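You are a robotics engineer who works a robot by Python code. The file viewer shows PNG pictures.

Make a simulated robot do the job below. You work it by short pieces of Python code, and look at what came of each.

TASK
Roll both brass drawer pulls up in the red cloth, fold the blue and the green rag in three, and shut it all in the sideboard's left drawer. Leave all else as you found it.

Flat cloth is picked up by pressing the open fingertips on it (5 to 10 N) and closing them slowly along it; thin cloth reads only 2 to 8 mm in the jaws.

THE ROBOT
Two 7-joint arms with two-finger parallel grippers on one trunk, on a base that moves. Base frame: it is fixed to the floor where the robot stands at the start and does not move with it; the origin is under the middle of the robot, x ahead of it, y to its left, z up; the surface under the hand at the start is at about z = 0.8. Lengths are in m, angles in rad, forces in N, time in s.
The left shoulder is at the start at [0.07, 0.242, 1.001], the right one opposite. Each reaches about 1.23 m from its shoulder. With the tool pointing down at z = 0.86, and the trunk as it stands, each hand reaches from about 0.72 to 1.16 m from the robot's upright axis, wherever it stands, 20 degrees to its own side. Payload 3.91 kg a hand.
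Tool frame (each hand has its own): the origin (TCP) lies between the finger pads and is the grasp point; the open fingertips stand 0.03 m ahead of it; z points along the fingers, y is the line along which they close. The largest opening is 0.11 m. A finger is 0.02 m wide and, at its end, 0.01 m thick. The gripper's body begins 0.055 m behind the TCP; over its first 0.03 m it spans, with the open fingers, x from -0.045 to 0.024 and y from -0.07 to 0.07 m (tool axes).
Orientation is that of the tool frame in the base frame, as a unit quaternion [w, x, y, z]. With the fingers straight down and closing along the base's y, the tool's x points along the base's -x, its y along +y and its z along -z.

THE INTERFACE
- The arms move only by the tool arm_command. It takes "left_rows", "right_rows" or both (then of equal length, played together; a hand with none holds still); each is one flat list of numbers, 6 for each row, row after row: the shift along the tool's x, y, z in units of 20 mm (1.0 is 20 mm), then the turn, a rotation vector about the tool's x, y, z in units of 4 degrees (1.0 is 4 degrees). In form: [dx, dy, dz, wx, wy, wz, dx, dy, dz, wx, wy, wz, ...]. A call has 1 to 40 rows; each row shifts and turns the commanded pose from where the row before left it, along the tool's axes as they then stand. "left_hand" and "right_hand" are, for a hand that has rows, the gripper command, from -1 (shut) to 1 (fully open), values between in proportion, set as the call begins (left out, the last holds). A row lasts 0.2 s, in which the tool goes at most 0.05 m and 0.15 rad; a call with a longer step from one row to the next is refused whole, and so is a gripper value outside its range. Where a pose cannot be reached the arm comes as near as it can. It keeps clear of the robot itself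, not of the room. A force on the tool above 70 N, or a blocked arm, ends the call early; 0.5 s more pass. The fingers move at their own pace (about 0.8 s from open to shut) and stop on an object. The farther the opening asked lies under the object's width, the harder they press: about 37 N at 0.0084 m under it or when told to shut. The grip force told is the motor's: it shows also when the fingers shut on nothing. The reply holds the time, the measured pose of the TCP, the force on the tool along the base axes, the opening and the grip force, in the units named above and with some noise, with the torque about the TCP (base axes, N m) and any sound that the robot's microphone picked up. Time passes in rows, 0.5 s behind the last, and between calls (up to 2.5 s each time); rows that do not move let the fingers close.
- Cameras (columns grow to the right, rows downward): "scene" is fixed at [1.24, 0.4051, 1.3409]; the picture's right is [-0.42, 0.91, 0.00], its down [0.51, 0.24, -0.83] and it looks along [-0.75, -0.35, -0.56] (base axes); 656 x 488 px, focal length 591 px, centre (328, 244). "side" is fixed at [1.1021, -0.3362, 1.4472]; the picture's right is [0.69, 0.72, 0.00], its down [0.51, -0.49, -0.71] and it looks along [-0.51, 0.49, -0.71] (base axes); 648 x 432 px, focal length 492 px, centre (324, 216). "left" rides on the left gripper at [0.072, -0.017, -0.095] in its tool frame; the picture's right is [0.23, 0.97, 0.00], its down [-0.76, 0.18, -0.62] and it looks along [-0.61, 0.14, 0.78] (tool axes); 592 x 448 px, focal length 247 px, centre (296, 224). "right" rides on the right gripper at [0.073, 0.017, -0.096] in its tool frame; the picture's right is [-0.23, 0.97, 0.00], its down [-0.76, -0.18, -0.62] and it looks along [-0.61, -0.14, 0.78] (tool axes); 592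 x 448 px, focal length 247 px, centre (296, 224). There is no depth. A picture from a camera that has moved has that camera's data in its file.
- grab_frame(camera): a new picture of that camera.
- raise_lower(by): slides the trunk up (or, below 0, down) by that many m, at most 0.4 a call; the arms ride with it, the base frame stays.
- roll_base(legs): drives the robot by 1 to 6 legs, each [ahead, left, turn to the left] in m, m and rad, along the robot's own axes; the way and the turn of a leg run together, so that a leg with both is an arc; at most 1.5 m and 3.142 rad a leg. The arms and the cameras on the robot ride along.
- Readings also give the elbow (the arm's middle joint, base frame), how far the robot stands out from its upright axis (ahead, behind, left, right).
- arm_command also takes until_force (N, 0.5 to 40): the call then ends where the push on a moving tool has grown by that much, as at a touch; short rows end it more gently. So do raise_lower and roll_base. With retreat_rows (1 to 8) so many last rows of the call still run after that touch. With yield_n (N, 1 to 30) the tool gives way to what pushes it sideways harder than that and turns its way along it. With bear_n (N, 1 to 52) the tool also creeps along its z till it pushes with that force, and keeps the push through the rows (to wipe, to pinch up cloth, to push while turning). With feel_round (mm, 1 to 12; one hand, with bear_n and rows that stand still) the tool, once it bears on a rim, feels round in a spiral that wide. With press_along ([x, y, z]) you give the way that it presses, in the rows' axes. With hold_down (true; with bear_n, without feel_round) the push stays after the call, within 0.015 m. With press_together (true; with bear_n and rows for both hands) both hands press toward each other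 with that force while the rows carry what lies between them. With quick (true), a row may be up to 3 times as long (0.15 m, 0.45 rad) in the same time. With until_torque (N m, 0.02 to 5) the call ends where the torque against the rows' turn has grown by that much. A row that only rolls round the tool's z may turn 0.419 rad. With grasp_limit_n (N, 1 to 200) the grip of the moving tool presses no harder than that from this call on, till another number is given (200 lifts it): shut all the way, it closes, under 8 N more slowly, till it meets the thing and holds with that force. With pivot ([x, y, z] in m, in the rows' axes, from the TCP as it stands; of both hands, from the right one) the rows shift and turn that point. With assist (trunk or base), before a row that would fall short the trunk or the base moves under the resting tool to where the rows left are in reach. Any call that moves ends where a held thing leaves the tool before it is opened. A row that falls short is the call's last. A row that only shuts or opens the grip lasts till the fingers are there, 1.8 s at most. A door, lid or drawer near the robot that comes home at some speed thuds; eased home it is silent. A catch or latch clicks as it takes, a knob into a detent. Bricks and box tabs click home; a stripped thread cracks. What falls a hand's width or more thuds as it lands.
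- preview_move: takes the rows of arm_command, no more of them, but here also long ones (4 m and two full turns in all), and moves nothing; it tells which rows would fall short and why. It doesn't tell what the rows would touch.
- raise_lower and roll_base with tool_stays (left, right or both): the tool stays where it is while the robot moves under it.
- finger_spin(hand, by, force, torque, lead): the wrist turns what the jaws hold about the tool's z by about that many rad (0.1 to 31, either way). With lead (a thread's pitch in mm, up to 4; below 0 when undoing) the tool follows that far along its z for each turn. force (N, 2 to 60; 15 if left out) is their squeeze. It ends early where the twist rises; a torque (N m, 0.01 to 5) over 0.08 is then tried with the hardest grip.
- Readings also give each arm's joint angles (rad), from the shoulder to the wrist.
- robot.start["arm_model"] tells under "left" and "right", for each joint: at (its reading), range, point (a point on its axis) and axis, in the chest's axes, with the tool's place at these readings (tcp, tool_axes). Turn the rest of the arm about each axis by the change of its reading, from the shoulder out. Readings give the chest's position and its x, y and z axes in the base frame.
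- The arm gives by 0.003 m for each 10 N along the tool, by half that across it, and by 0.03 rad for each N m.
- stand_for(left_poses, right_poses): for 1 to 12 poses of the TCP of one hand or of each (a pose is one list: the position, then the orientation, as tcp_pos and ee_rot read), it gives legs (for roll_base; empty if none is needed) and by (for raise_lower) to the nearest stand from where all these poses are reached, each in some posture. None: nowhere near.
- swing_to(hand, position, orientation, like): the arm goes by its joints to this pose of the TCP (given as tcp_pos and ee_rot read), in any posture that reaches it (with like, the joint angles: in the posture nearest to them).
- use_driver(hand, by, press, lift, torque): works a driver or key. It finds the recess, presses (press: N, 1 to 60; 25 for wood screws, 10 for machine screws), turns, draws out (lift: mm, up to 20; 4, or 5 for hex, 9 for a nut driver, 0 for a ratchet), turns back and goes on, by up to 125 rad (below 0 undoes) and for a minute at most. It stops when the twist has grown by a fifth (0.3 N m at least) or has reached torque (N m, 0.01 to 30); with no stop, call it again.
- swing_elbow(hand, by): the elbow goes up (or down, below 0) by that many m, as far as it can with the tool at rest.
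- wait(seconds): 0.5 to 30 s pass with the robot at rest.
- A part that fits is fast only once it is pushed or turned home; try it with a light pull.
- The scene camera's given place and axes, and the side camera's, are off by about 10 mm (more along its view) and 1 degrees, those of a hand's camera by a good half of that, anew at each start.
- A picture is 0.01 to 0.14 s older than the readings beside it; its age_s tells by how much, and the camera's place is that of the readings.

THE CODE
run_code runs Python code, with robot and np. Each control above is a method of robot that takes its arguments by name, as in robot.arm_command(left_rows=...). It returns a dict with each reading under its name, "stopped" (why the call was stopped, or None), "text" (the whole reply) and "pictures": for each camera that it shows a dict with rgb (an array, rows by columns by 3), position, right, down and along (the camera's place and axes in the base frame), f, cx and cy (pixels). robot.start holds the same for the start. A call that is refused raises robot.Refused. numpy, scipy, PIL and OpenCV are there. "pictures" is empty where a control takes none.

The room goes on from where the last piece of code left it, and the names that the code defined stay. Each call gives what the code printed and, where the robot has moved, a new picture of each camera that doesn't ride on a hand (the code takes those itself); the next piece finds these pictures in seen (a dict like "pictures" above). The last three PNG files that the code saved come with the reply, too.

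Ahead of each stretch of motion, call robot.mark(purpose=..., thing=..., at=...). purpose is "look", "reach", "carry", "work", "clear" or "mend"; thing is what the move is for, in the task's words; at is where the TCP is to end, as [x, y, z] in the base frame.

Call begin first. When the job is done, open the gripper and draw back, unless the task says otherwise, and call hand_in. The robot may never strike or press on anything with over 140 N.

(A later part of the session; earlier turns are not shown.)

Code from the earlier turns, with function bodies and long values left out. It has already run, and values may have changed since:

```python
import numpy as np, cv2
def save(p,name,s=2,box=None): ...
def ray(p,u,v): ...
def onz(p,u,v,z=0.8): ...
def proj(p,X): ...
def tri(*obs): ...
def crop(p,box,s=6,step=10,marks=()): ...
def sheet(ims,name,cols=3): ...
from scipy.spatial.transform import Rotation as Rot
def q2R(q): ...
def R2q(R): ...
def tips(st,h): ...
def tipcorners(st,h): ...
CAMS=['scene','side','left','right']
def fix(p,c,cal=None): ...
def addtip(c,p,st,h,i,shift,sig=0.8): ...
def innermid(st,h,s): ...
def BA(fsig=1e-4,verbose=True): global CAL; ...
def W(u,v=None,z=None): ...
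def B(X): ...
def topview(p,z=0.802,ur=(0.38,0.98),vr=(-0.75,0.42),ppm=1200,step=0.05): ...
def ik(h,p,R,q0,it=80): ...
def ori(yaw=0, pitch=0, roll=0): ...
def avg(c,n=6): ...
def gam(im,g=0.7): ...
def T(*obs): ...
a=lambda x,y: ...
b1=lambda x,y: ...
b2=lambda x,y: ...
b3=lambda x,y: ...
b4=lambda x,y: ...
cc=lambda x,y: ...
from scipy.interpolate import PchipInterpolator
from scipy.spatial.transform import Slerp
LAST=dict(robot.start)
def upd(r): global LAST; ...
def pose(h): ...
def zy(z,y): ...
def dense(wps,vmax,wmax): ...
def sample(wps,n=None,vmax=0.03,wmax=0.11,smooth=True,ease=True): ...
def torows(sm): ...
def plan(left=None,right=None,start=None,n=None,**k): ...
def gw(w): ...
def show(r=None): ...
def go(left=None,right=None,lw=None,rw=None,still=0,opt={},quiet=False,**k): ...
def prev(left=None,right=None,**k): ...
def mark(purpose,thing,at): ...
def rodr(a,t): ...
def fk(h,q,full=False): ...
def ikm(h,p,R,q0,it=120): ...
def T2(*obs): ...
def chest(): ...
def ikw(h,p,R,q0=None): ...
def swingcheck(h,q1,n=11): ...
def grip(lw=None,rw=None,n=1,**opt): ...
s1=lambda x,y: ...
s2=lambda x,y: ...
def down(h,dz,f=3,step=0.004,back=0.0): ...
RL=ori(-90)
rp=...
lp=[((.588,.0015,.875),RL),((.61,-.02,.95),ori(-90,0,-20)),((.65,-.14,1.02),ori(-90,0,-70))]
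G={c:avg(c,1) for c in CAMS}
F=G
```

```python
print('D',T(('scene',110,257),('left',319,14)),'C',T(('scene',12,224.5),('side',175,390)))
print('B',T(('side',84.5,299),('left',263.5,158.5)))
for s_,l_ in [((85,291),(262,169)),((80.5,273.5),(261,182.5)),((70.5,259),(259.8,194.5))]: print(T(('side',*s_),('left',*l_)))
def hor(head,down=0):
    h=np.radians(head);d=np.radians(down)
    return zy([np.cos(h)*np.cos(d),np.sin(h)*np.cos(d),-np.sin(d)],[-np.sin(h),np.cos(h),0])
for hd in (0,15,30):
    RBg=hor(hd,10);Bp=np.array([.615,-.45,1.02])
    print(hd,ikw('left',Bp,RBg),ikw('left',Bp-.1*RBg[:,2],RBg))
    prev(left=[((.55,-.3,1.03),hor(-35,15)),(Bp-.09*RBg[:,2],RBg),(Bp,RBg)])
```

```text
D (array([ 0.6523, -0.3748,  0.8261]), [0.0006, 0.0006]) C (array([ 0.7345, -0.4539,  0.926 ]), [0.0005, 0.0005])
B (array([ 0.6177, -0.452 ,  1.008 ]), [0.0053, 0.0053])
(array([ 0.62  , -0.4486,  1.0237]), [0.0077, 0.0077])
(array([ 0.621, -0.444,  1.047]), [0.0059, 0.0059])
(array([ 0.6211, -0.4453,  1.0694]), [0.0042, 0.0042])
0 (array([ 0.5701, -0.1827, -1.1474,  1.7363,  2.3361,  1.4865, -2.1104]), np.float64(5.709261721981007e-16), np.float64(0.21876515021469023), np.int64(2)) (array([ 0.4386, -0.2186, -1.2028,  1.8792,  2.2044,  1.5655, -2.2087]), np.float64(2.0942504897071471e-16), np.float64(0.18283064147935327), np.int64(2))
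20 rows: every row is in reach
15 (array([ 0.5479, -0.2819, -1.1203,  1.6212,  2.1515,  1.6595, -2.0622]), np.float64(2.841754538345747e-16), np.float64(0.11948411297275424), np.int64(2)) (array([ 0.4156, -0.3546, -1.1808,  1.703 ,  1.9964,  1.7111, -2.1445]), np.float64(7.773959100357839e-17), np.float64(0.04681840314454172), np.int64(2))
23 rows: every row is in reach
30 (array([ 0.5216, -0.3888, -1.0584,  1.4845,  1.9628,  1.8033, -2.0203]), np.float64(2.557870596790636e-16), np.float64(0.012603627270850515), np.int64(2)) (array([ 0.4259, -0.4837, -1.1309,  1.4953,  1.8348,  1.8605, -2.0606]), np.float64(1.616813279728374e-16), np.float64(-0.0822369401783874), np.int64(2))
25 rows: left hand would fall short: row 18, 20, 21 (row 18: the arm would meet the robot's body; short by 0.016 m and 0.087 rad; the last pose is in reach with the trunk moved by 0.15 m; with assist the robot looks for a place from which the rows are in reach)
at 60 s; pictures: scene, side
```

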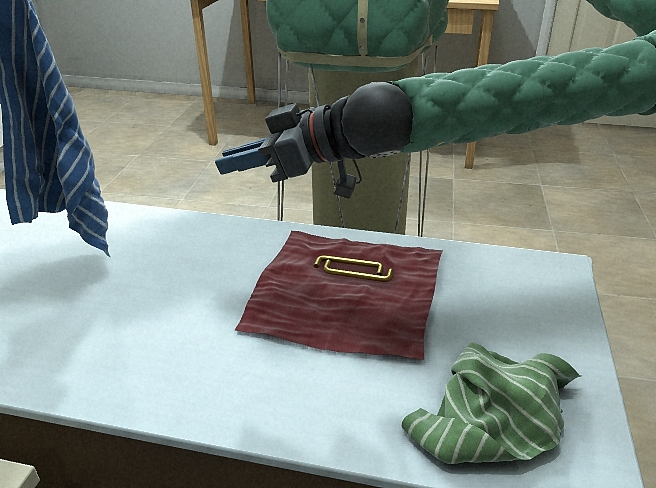

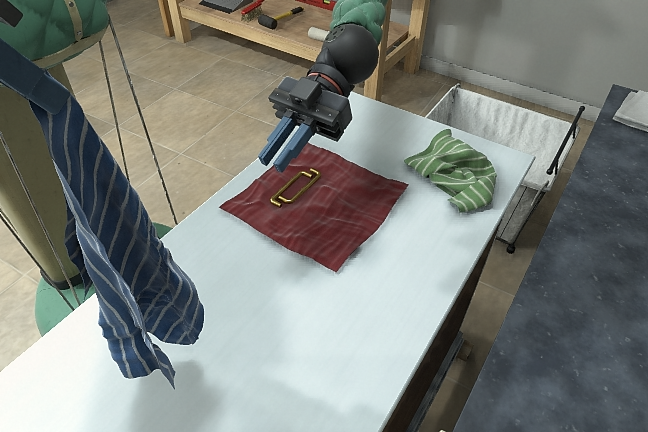

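```python
RBg=hor(5,8);Bp=np.array([.616,-.448,1.022])
mark('reach','blue rag',Bp)
r=go(left=[((.55,-.3,1.03),hor(-35,15)),(Bp-.085*RBg[:,2],RBg)],lw=0.045,vmax=0.035,wmax=0.12)
G=F;F={c:avg(c,1) for c in CAMS}
gam(crop(F['left'],(180,0,420,300),3.2,20,marks=[proj(F['left'],W(.6177,-.452,1.008))]),.6).save('l.png')
```

```text
rows 16
left p [ 0.5326 -0.446   1.034 ] z [ 0.99  0.05 -0.15] y [-0.05  1.   -0.  ] F [-0.2  0.5 -0.1] w 0.0448 g 0.0 q [ 0.54 -0.19 -1.25  1.86 -0.92 -1.66  1.02] elb [ 0.3  -0.01  0.83]
right p [ 0.6603 -0.4282  1.2701] z [-0.    0.5  -0.87] y [1. 0. 0.] F [-0.7 -0.   0.1] w 0.0018 g 36.9 q [ 1.75  1.13 -1.46  1.9   2.08 -1.42  2.38] elb [ 0.29 -0.84  1.32]
  > left hand out of reach, approached as far as the arm can: row 16 (row 16: the arm would meet the robot's body; short by 0.009 m and 0.035 rad)
  > left joints allow a turn about the tool's z of: [4.538, 0.0]
at 65 s; pictures: scene, side, l.png
```

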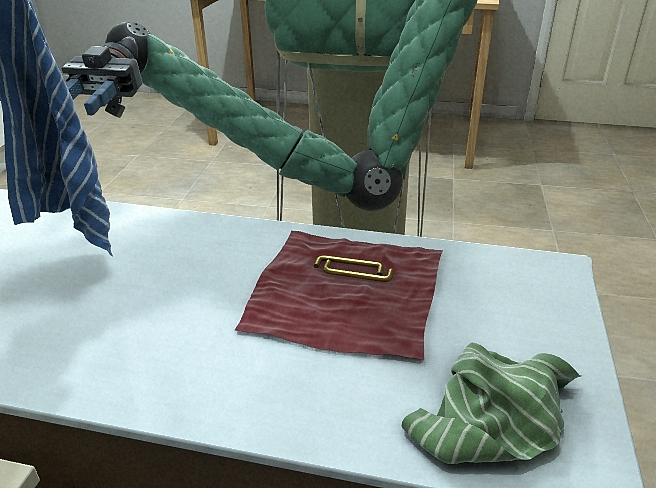

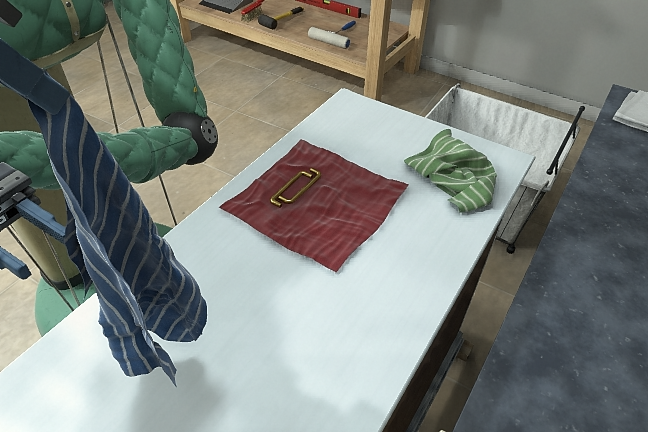

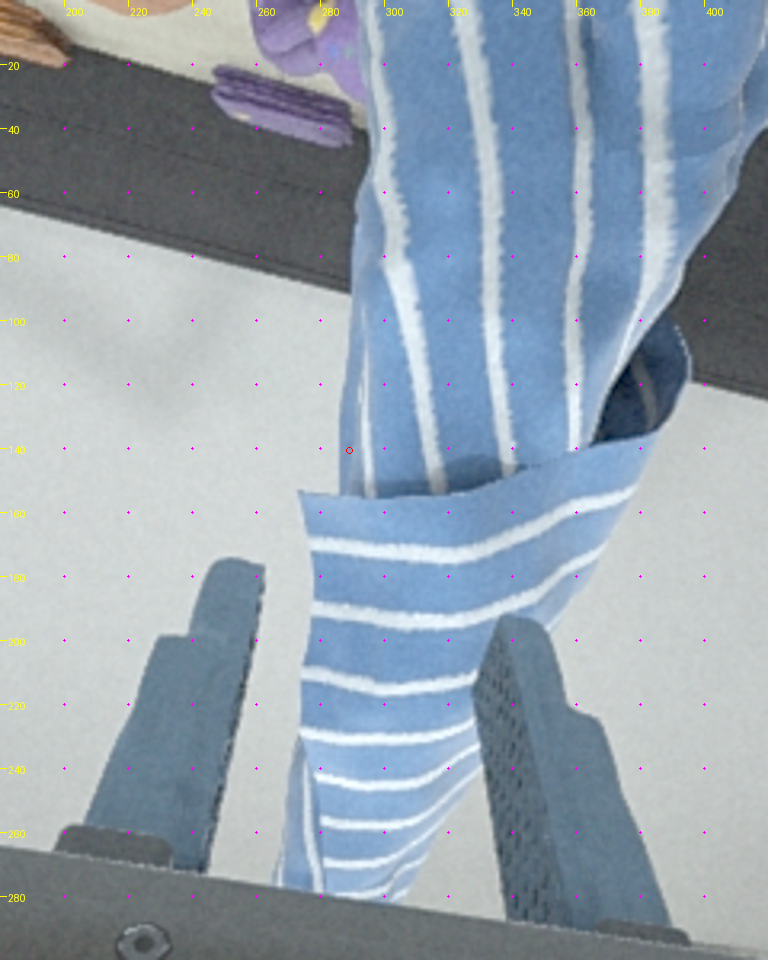

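```python
Lg=G['left'];Lf=F['left']
print('B',T2((Lg,263.5,158.5),(Lf,273.3,153)),T2((F['side'],84.5,299),(Lf,273.3,153)))
for l0,l1 in [((262,169),(276.5,169.5)),((261,182.5),(277.5,189.5)),((259.8,194.5),(274,210.5))]: print(T2((Lg,*l0),(Lf,*l1)))
def match(c0,c1,pa,pb):
    c1=np.array(c1,float);d=np.r_[0,np.cumsum(np.linalg.norm(np.diff(c1,axis=0),axis=1))];t=np.linspace(0,d[-1],200)
    cc_=np.array([np.interp(t,d,c1[:,k]) for k in range(2)]).T
    for q in c0:
        rs=[T2((pa,*q),(pb,*x)) for x in cc_];k=int(np.argmin([r[1][0] for r in rs]));print(q,cc_[k].round(),rs[k])
match([(263.5,158.5),(270,155),(276,151.5),(290,147),(310,140),(329,130)],[(273.3,153),(300,155),(325,153),(345,145),(370,138),(386,134),(395,117)],Lg,Lf)
F2={c:avg(c,1) for c in CAMS}
sheet([gam(crop(F2['side'],(0,150,220,400),3.5,20),.6),gam(crop(F2['left'],(220,60,420,300),3.6,20),.6)],'a.png',2)
```

```text
B (array([ 0.6125, -0.4629,  1.0153]), [0.0031, 0.0031]) (array([ 0.6411, -0.4599,  1.0266]), [0.0015, 0.0015])
(array([ 0.6138, -0.4578,  1.0307]), [0.0007, 0.0007])
(array([ 0.6171, -0.453 ,  1.0513]), [0.0016, 0.0016])
(array([ 0.6188, -0.4521,  1.0728]), [0.0015, 0.0015])
(263.5, 158.5) [329. 152.] (array([ 0.615 , -0.4198,  1.0091]), [0.0, 0.0])
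(270, 155) [351. 143.] (array([ 0.6244, -0.4005,  1.0005]), [0.0, 0.0])
(276, 151.5) [374. 137.] (array([ 0.6322, -0.3806,  0.9929]), [0.0, 0.0])
(290, 147) [390. 126.] (array([ 0.6494, -0.362 ,  0.9825]), [0.0, 0.0])
(310, 140) [395. 117.] (array([ 0.6722, -0.3499,  0.9718]), [0.0034, 0.0034])
(329, 130) [395. 117.] (array([ 0.6915, -0.3398,  0.9639]), [0.0118, 0.0118])
at 65 s; pictures: a.png
```

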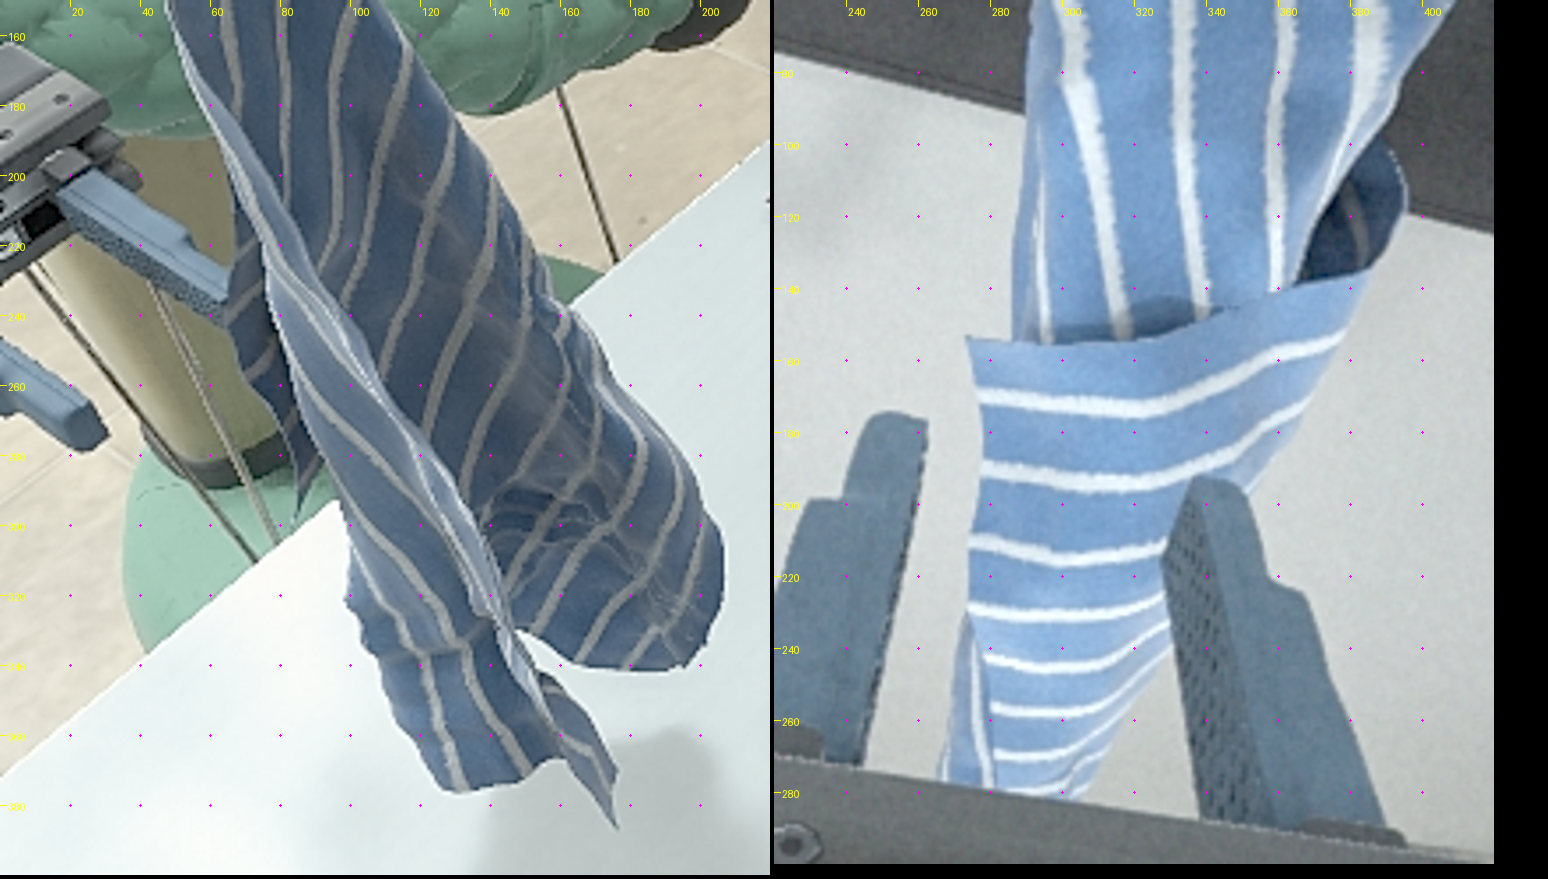

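```python
Rz=lambda a:Rot.from_rotvec([0,0,np.radians(a)]).as_matrix()
pr,Rr_=pose('right')
for a in(-50,-65,-80,-90):
  for pos in [(.66,-.428,1.27),(.72,-.36,1.27)]:
    print(a,pos,end=' ');prev(right=[(pos,Rz(a)@Rr_)])
    print('    ',ikw('right',pos,Rz(a)@Rr_)[0].round(2))
```

```text
-50 (0.66, -0.428, 1.27) 9 rows: right hand would fall short: row 8 (row 8: joint 3, 7 at its end (1 is at the shoulder); short by 0.001 m and 0.087 rad; another posture of the arm reaches the last pose; with assist the robot looks for a place from which the rows are in reach)
     [ 2.6   0.99 -2.49  2.07  1.95 -0.85  3.26]
-50 (0.72, -0.36, 1.27) 9 rows: right hand would fall short: row 8, 9 (row 8: joint 3, 7 at its end (1 is at the shoulder); short by 0.005 m and 0.07 rad; another posture of the arm reaches the last pose; with assist the robot looks for a place from which the rows are in reach)
     [ 2.62  0.66 -2.67  1.95  2.25 -0.6   3.12]
-65 (0.66, -0.428, 1.27) 12 rows: right hand would fall short: row 8, 9, 10, 11 (row 8: joint 3, 7 at its end (1 is at the shoulder); short by 0.001 m and 0.052 rad; another posture of the arm reaches the last pose; with assist the robot looks for a place from which the rows are in reach)
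     [ 0.85  0.26  0.03  2.1   0.67 -2.41  3.15]
-65 (0.72, -0.36, 1.27) 12 rows: right hand would fall short: row 9, 10, 11, 12 (row 9: joint 3, 7 at its end (1 is at the shoulder); short by 0.007 m and 0.105 rad; another posture of the arm reaches the last pose; with assist the robot looks for a place from which the rows are in reach)
     [ 0.9   0.09 -0.01  1.99  0.42 -2.37  3.03]
-80 (0.66, -0.428, 1.27) 15 rows: right hand would fall short: row 9, 10, 11, 12, 13, 14 (row 9: joint 3, 7 at its end (1 is at the shoulder); short by 0.001 m and 0.105 rad; another posture of the arm reaches the last pose; with assist the robot looks for a place from which the rows are in reach)
     [ 1.13 -0.59  0.66  2.13 -0.93 -2.17  2.01]
-80 (0.72, -0.36, 1.27) 15 rows: right hand would fall short: row 9, 10, 11, 12, 13, 14 (row 9: joint 3, 7 at its end (1 is at the shoulder); short by 0.007 m and 0.105 rad; another posture of the arm reaches the last pose; with assist the robot looks for a place from which the rows are in reach)
     [ 1.02 -0.54  0.46  2.   -0.74 -2.18  2.31]
-90 (0.66, -0.428, 1.27) 16 rows: right hand would fall short: row 8, 9, 10, 11, 12, 13, 14, 15 (row 8: joint 3, 7 at its end (1 is at the shoulder); short by 0.001 m and 0.052 rad; another posture of the arm reaches the last pose; with assist the robot looks for a place from which the rows are in reach)
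     [ 1.07 -0.56  0.57  2.14 -0.93 -2.15  2.2 ]
-90 (0.72, -0.36, 1.27) 16 rows: right hand would fall short: row 8, 9, 10, 11, 12, 13, 14, 15 (row 8: joint 3, 7 at its end (1 is at the shoulder); short by 0.003 m and 0.052 rad; another posture of the arm reaches the last pose; with assist the robot looks for a place from which the rows are in reach)
     [ 0.99 -0.52  0.4   2.01 -0.78 -2.15  2.47]
at 65 s; pictures: scene, side
```

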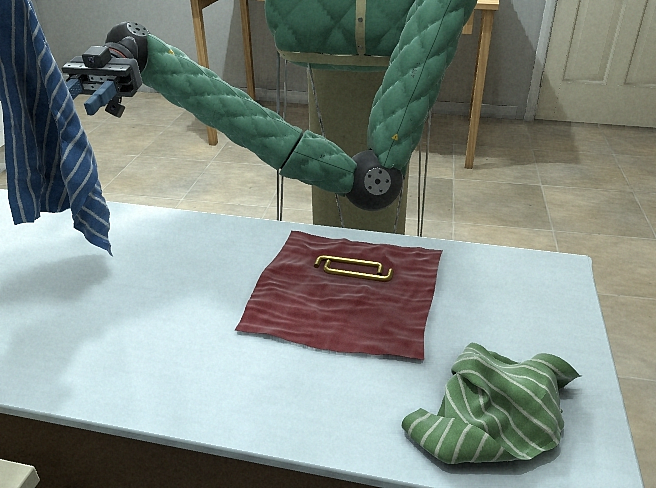

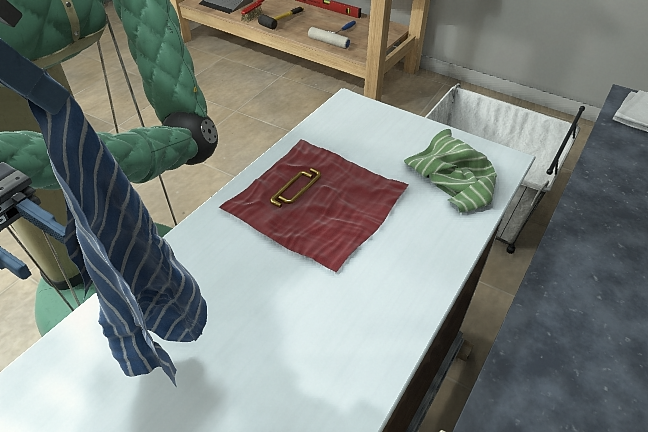

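```python
pr,Rr_=pose('right')
rp=[((.68,-.42,1.30),Rz(45)@Rr_),((.70,-.41,1.33),Rz(90)@Rr_),((.71,-.405,1.34),Rz(130)@Rr_),((.72,-.40,1.34),Rz(170)@Rr_)]
lp=[((.52,-.36,1.035),hor(-20,10)),((.56,-.27,1.035),hor(-40,12))]
prev(right=rp,left=lp)
print(ikw('right',*rp[-1]),ikw('left',*lp[-1]))
```

```text
31 rows: every row is in reach
(array([ 2.3407,  0.5891, -2.2246,  1.6761,  1.8925, -1.8241, -0.5851]), np.float64(1.921061265410308e-16), np.float64(0.1830054856637655), np.int64(6)) (array([ 0.7237,  0.444 , -1.1942,  2.255 , -0.0958, -1.0028,  0.935 ]), np.float64(2.9270140632280126e-16), np.float64(0.2582538864760613), np.int64(4))
at 65 s; pictures: scene, side
```

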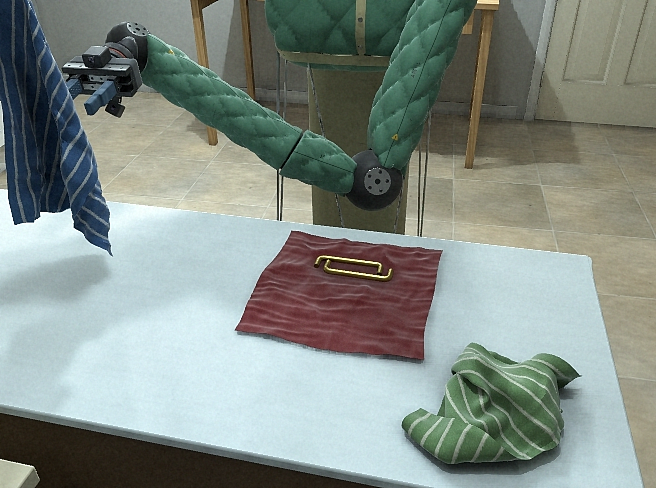

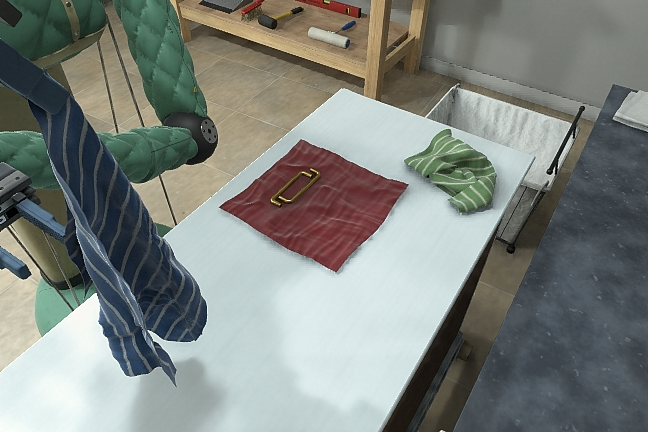

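```python
mark('reach','blue rag',(.645,-.37,1.01))
r=go(right=rp,left=lp,vmax=0.03,wmax=0.11)
F={c:avg(c,1) for c in CAMS}
sheet([gam(crop(F['scene'],(0,0,200,260),3,20),.6),gam(crop(F['side'],(0,60,280,380),2.5,20),.6),gam(crop(F['left'],(180,0,420,300),2.6,20),.6)],'a.png',3)
```

```text
rows 31
left p [ 0.5598 -0.2706  1.0357] z [ 0.75 -0.63 -0.2 ] y [0.64 0.77 0.  ] F [-0.5  0.2  0.1] w 0.0448 g 0.1 q [ 0.65  0.4  -1.13  2.27 -0.09 -1.02  0.84] elb [0.34 0.3  0.88]
right p [ 0.7207 -0.4012  1.3402] z [-0.09 -0.49 -0.87] y [-0.98  0.18  0.  ] F [ 1.2 -0.7 -1.4] w 0.0018 g 37.0 q [ 2.28  0.66 -2.1   1.7   1.83 -1.91 -0.56] elb [ 0.38 -0.67  1.55]
  > left joints allow a turn about the tool's z of: [5.585, -1.92]
  > right joints allow a turn about the tool's z of: [3.665, -2.443]
at 72 s; pictures: scene, side
```

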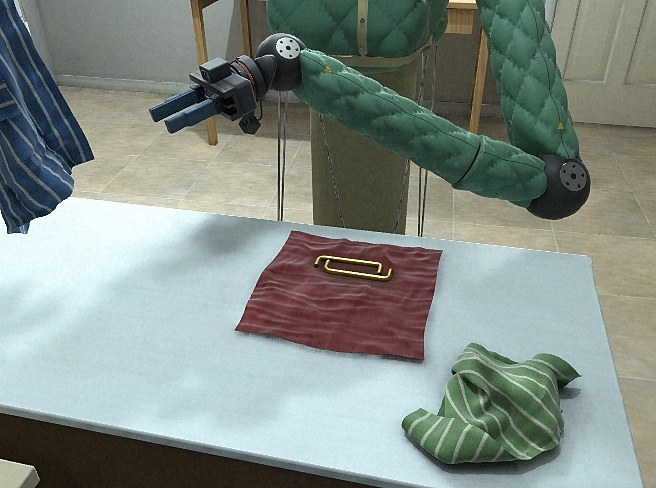

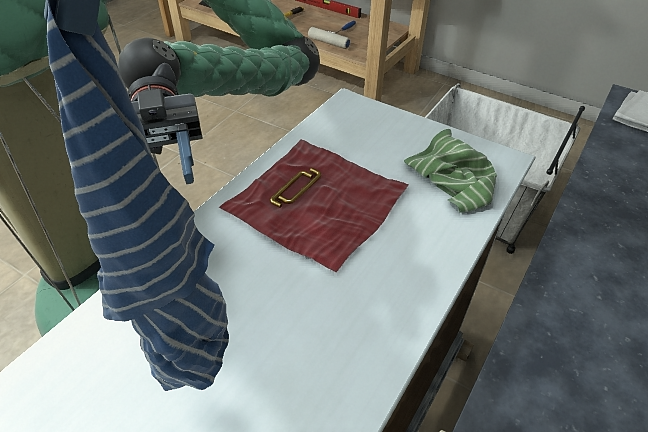

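```python
F={c:avg(c,1) for c in CAMS}
sheet([gam(crop(F['scene'],(0,0,130,260),3,20),.6),gam(crop(F['side'],(40,60,250,400),2.4,20),.6),gam(crop(F['left'],(180,0,420,300),2.6,20),.6)],'a1.png',3)
save(F['right'],'r1.png',1.5)
```

```text
at 73 s; pictures: a1.png, r1.png
```

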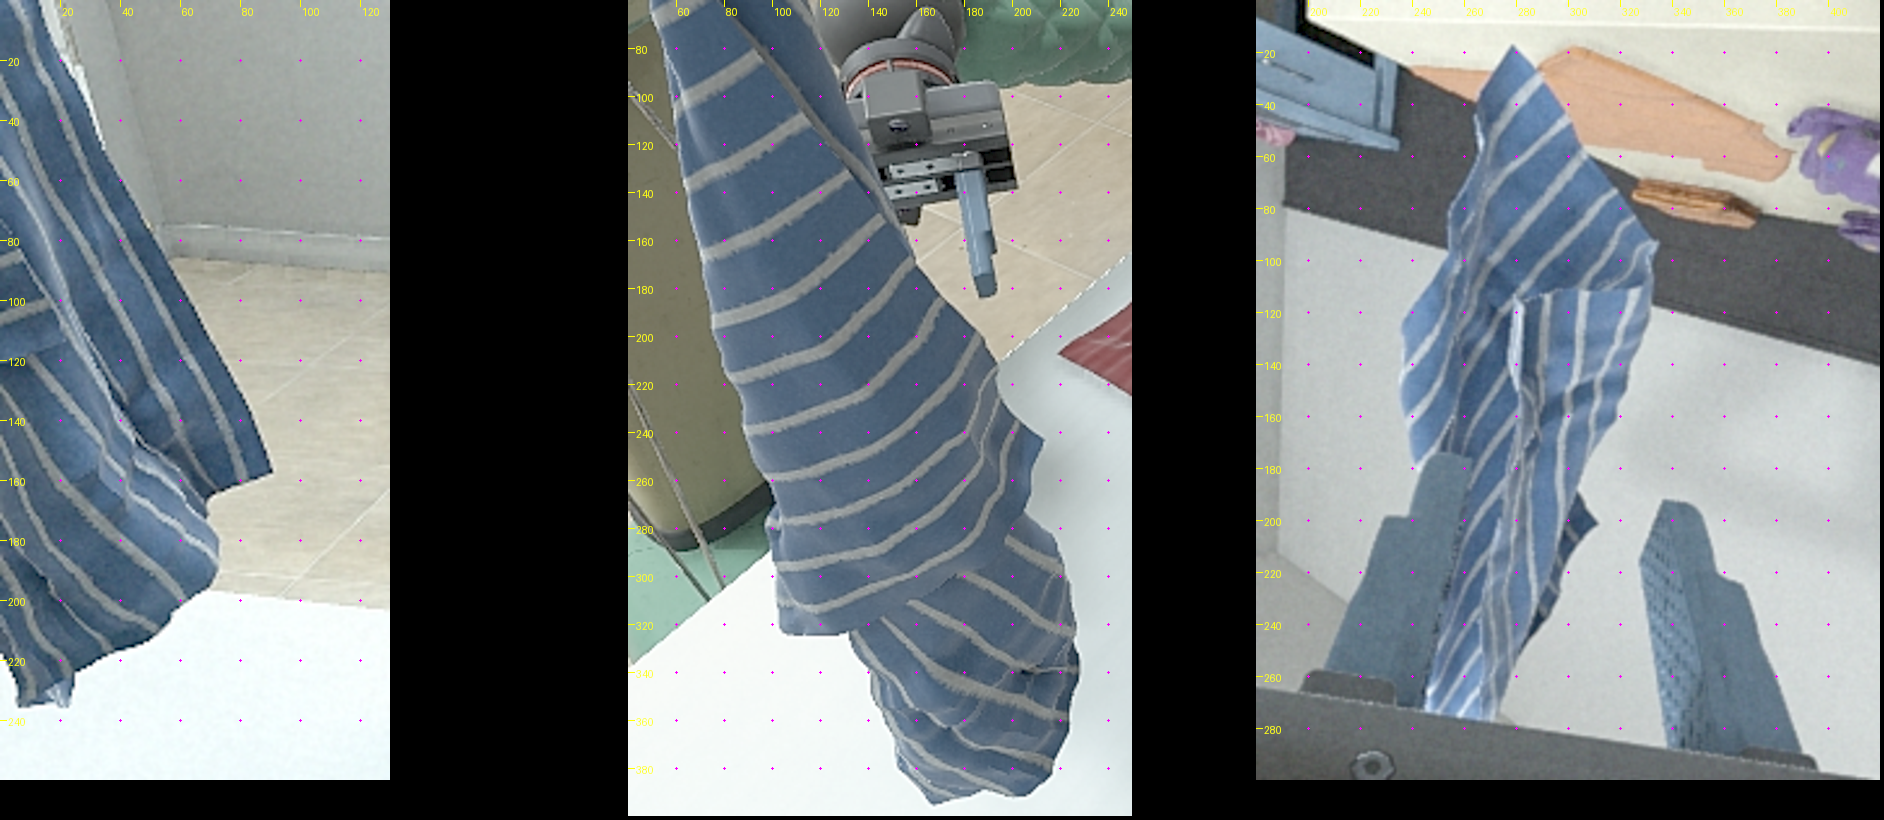

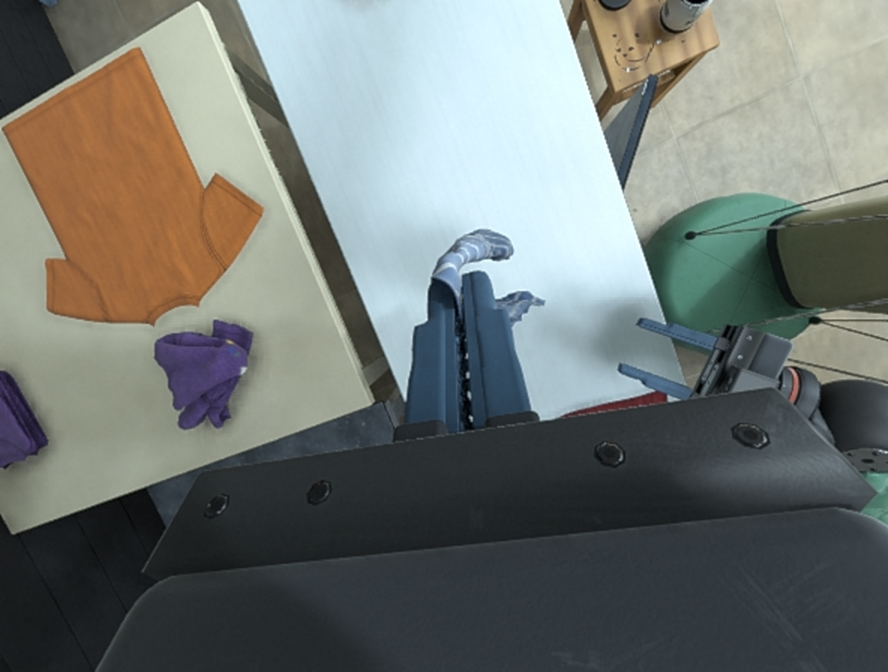

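```python
print('C',T(('scene',91,157.5),('left',280.5,114.5)))
print('s1',T(('scene',81,161),('left',288,113.5)),'s2',T(('scene',69,164.5),('left',305,112)))
match([(84,135),(72,112),(60,88)],[(280.5,114.5),(279,140),(283,165),(281,190),(276,220),(271,260)],F['scene'],F['left'])
match([(85,159.5),(78,162),(71,164)],[(280.5,114.5),(300,112),(330,110)],F['scene'],F['left'])
print('B',T(('side',213,243),('left',311,201)))
G={c:avg(c,1) for c in CAMS}
sheet([gam(crop(G['scene'],(30,100,110,200),8,10),.6),gam(crop(G['left'],(250,90,350,210),7,10),.6)],'a2.png',2)
```

```text
C (array([ 0.6446, -0.3691,  0.9922]), [0.0018, 0.0018])
s1 (array([ 0.6605, -0.3744,  0.9921]), [0.0033, 0.0033]) s2 (array([ 0.6847, -0.375 ,  0.9926]), [0.0086, 0.0086])
(84, 135) [282. 161.] (array([ 0.6546, -0.3636,  1.0328]), [0.0001, 0.0001])
(72, 112) [281. 193.] (array([ 0.6643, -0.3655,  1.0692]), [0.0, 0.0])
(60, 88) [276. 218.] (array([ 0.6706, -0.369 ,  1.1033]), [0.0001, 0.0001])
(85, 159.5) [280. 114.] (array([ 0.6513, -0.3746,  0.9922]), [0.0013, 0.0013])
(78, 162) [280. 114.] (array([ 0.6591, -0.3809,  0.9922]), [0.0006, 0.0006])
(71, 164) [280. 114.] (array([ 0.6666, -0.3871,  0.9924]), [0.0003, 0.0003])
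B (array([ 0.7468, -0.371 ,  1.0965]), [0.001, 0.001])
at 73 s; pictures: a2.png
```

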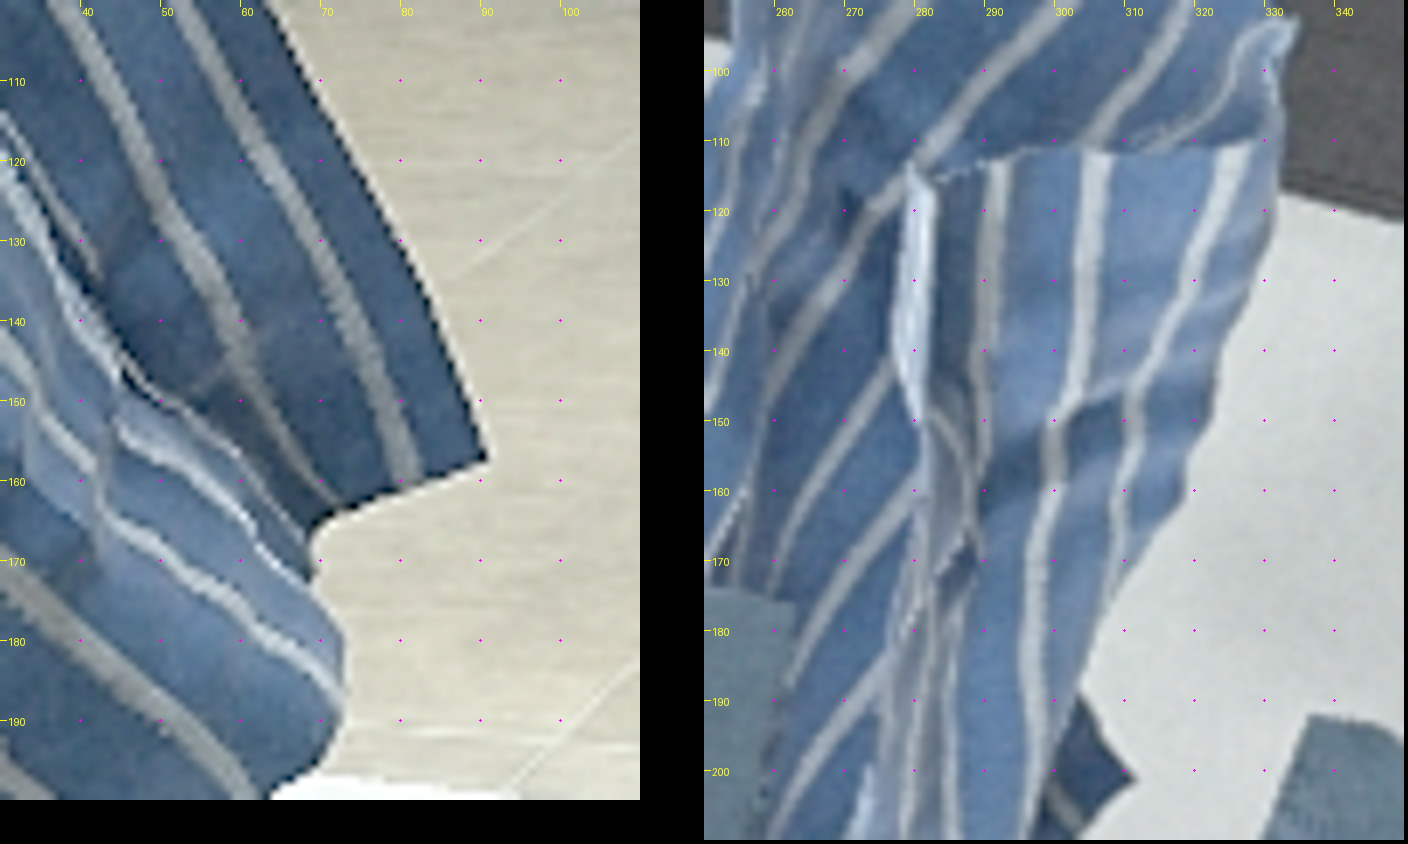

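```python
RC=hor(-38,18);tip=np.array([.668,-.384,1.006]);Cp=tip-.03*RC[:,2]
c,C=chest()
qq,e=ik('left',C.T@(Cp-c),C.T@RC,LAST['left_joint angles']);print(qq,e,C@fk('left',qq,True)[2][3]+c)
el=C@fk('left',qq,True)[2][3]+c
if el[2]>0.885 or el[0]<0.37:
    r=go(left=[(Cp-.05*RC[:,2],RC),(Cp,RC)],lw=0.036,vmax=0.018)
    F={c:avg(c,1) for c in CAMS}
    sheet([gam(crop(F['scene'],(20,80,160,220),5,20),.6),gam(crop(F['left'],(210,100,390,300),4,20),.6)],'a3.png',2)
```

```text
[ 0.764   0.2134 -1.15    1.9699  0.0025 -1.0364  0.8169] 0.00024593930895262057 [0.4045 0.202  0.8949]
rows 9
left p [ 0.6455 -0.3664  1.0146] z [ 0.75 -0.58 -0.31] y [ 0.61  0.79 -0.  ] F [-0.3  0.1  0.2] w 0.0364 g 0.0 q [ 0.76  0.21 -1.15  1.98 -0.   -1.06  0.82] elb [0.4 0.2 0.9]
right p [ 0.7205 -0.401   1.3404] z [-0.09 -0.49 -0.87] y [-0.98  0.18  0.  ] F [ 1.5 -1.2 -1.2] w 0.0018 g 37.2 q [ 2.28  0.66 -2.1   1.7   1.84 -1.91 -0.55] elb [ 0.38 -0.67  1.55]
  > left joints allow a turn about the tool's z of: [5.76, -1.396]
at 75 s; pictures: scene, side, a3.png
```

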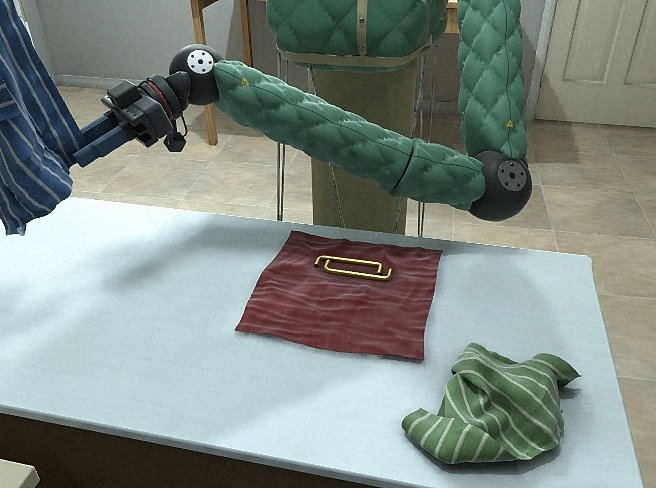

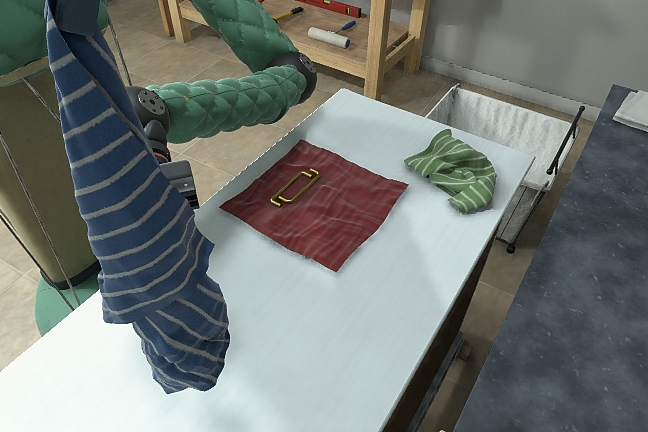

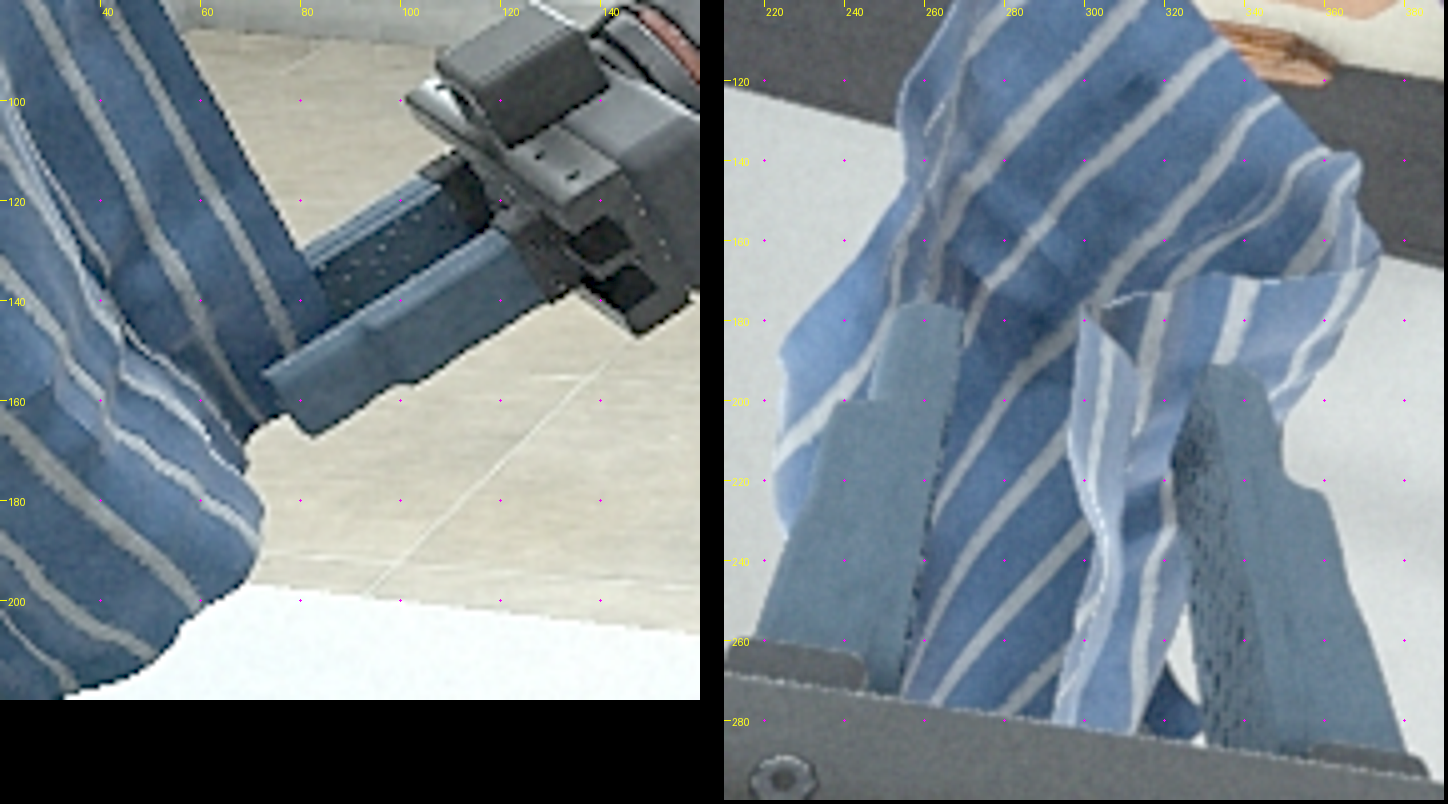

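```python
r=grip(lw=0,grasp_limit_n=200)
def tcp(tip,R): return (np.array(tip,float)-.03*R[:,2],R)
Rx=lambda a:Rot.from_rotvec([np.radians(a),0,0]).as_matrix()
def pair(A,az,el,d,rl,rr,tl=0,tr=0):
    a,e=np.radians([az,el]);A=np.array(A,float);Cc=A+d*np.array([np.cos(e)*np.cos(a),np.cos(e)*np.sin(a),np.sin(e)])
    return tcp(Cc,Rx(tl)@Rz(az-90)@ori(-90,0,rl)),tcp(A,Rx(tr)@Rz(az-90)@ori(90,0,rr))
def sync(ws,vmax=.03,wmax=.11,ease=True):
    # ws: list of (left wp, right wp); one common timing
    ws=[(pose('left'),pose('right'))]+ws
    d=[max(max(np.linalg.norm(np.array(b[k][0])-a[k][0])/vmax,Rot.from_matrix(a[k][1].T@b[k][1]).magnitude()/wmax,1e-3) for k in(0,1)) for a,b in zip(ws[:-1],ws[1:])]
    t=np.r_[0,np.cumsum(d)];n=max(1,int(np.ceil(t[-1]*1.12)));w=np.ones(n)
    if ease and n>3: w[0]=.55;w[-1]=.45;w[-2]=.85
    tt=np.clip(np.r_[0,np.cumsum(w)]/w.sum()*t[-1],0,t[-1]);out={};sm={}
    for k,h in enumerate(('left','right')):
        ps=np.array([x[k][0] for x in ws],float)
        pp=PchipInterpolator(t,ps)(tt);Rs=Slerp(t,Rot.from_matrix([x[k][1] for x in ws]))(tt).as_matrix()
        sm[h]=list(zip(pp,Rs));out[h+'_rows']=torows(sm[h])
    return out,sm
def prev2(ws,**k):
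    rows,sm=sync(ws,**k);n=len(rows['left_rows'])//6
    tl=[np.linalg.norm((a[0]+.03*a[1][:,2])-(b[0]+.03*b[1][:,2])) for a,b in zip(sm['left'],sm['right'])]
    if n>40:
        idx=np.linspace(0,n,41).round().astype(int);rows={h+'_rows':torows([sm[h][i] for i in idx]) for h in sm}
    print(n,'rows; tip distance',np.round([min(tl),max(tl)],3),robot.preview_move(**rows)['text'])
def go2(ws,lw=None,rw=None,opt={},**k):
    rows,sm=sync(ws,**k);n=len(rows['left_rows'])//6
    for i in range(0,n,40):
        a={h:v[6*i:6*(i+40)] for h,v in rows.items()}
        if lw is not None: a['left_hand']=gw(lw)
        if rw is not None: a['right_hand']=gw(rw)
        r=upd(robot.arm_command(**a,**opt))
        if r['stopped']: break
    print('rows',n);show(r);return r
ws1=[pair((.70,-.45,1.32),115,-50,.314,-52,-5),pair((.65,-.50,1.22),85,-20,.316,-28,22),pair((.57,-.52,1.12),45,-3,.32,-15,35),pair((.525,-.50,1.085),6,0,.324,-5,35,-20,0)]
ws2=[pair((.525,-.465,1.04),4,0,.324,-5,35,-20,0),pair((.525,-.36,.935),1,0,.324,-5,35,-30,-8),pair((.525,-.235,.825),0,0,.324,-5,35,-45,-18)]
prev2(ws1);prev2(ws1+ws2)
```

```text
left p [ 0.6456 -0.3666  1.015 ] z [ 0.75 -0.58 -0.31] y [ 0.61  0.79 -0.  ] F [-0.4  0.1  0.2] w 0.0018 g 36.7 q [ 0.77  0.21 -1.15  1.98 -0.   -1.06  0.82] elb [0.4 0.2 0.9]
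right p [ 0.7206 -0.401   1.3403] z [-0.09 -0.49 -0.87] y [-0.98  0.18  0.  ] F [ 1.5 -1.2 -1.2] w 0.0018 g 37.0 q [ 2.28  0.66 -2.1   1.7   1.84 -1.91 -0.55] elb [ 0.38 -0.67  1.55]
  > left joints allow a turn about the tool's z of: [5.76, -1.396]
30 rows; tip distance [0.306 0.324] every row is in reach
44 rows; tip distance [0.306 0.324] right hand would fall short: row 29, 30, 31, 32 (row 29: joint 4 at its end (1 is at the shoulder); short by 0.02 m and 0.017 rad; another posture of the arm reaches the last pose; with assist the robot looks for a place from which the rows are in reach)
at 76 s; pictures: scene, side
```

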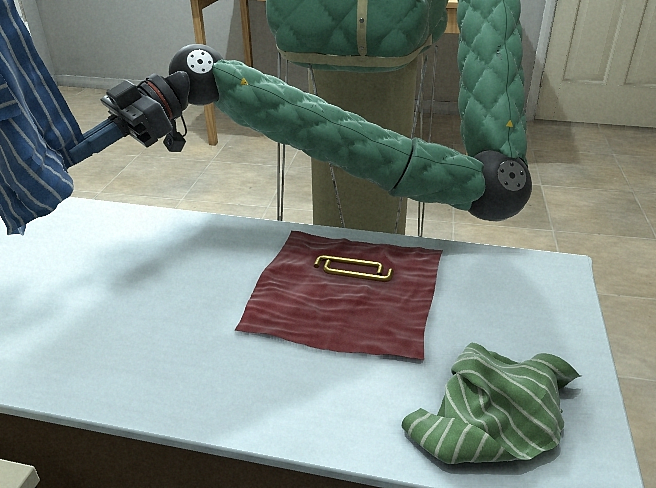

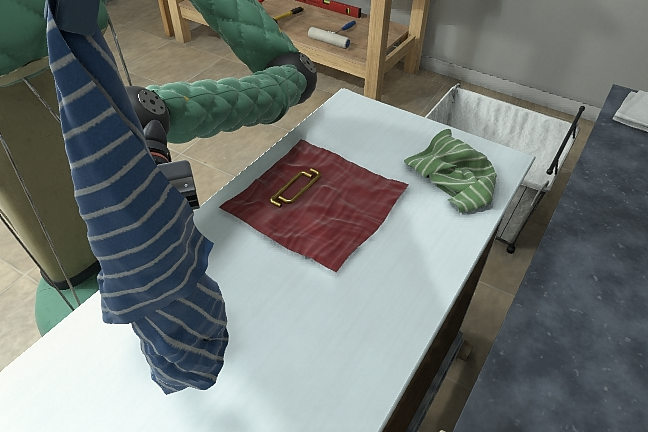

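```python
ws1=[pair((.70,-.45,1.32),115,-50,.314,-52,-5),pair((.65,-.50,1.22),85,-20,.316,-28,18),pair((.58,-.52,1.12),45,-3,.32,-15,22),pair((.54,-.50,1.085),6,0,.324,-3,20,-20,0)]
ws2=[pair((.54,-.465,1.04),4,0,.324,-3,20,-20,0),pair((.54,-.36,.935),1,0,.324,-3,22,-30,-8),pair((.54,-.235,.825),0,0,.324,-3,25,-45,-18)]
prev2(ws1+ws2)
mark('carry','blue rag',(.54,-.235,.85))
r=go2(ws1)
F={c:avg(c,1) for c in CAMS}
save(F['left'],'l1.png',1.4);save(F['right'],'r1.png',1.4)
```

```text
44 rows; tip distance [0.307 0.324] every row is in reach
rows 30
left p [ 0.8634 -0.4559  1.1136] z [-0.05 -0.35 -0.94] y [ 0.11 -0.93  0.34] F [-3.1  0.1  0.1] w 0.0018 g 36.8 q [ 1.48 -0.16 -1.3   0.84  1.55 -1.46 -2.08] elb [0.55 0.   1.24]
right p [ 0.5299 -0.5021  1.1128] z [ 0.35  0.04 -0.94] y [-0.11  0.99 -0.  ] F [ 2.8  0.4 -0.7] w 0.0018 g 37.1 q [ 2.14  1.41 -2.1   2.4   1.36 -1.3   0.91] elb [ 0.14 -0.89  1.32]
  > left joints allow a turn about the tool's z of: [0.873, -5.061]
  > right joints allow a turn about the tool's z of: [2.094, -3.84]
at 83 s; pictures: scene, side, l1.png, r1.png
```

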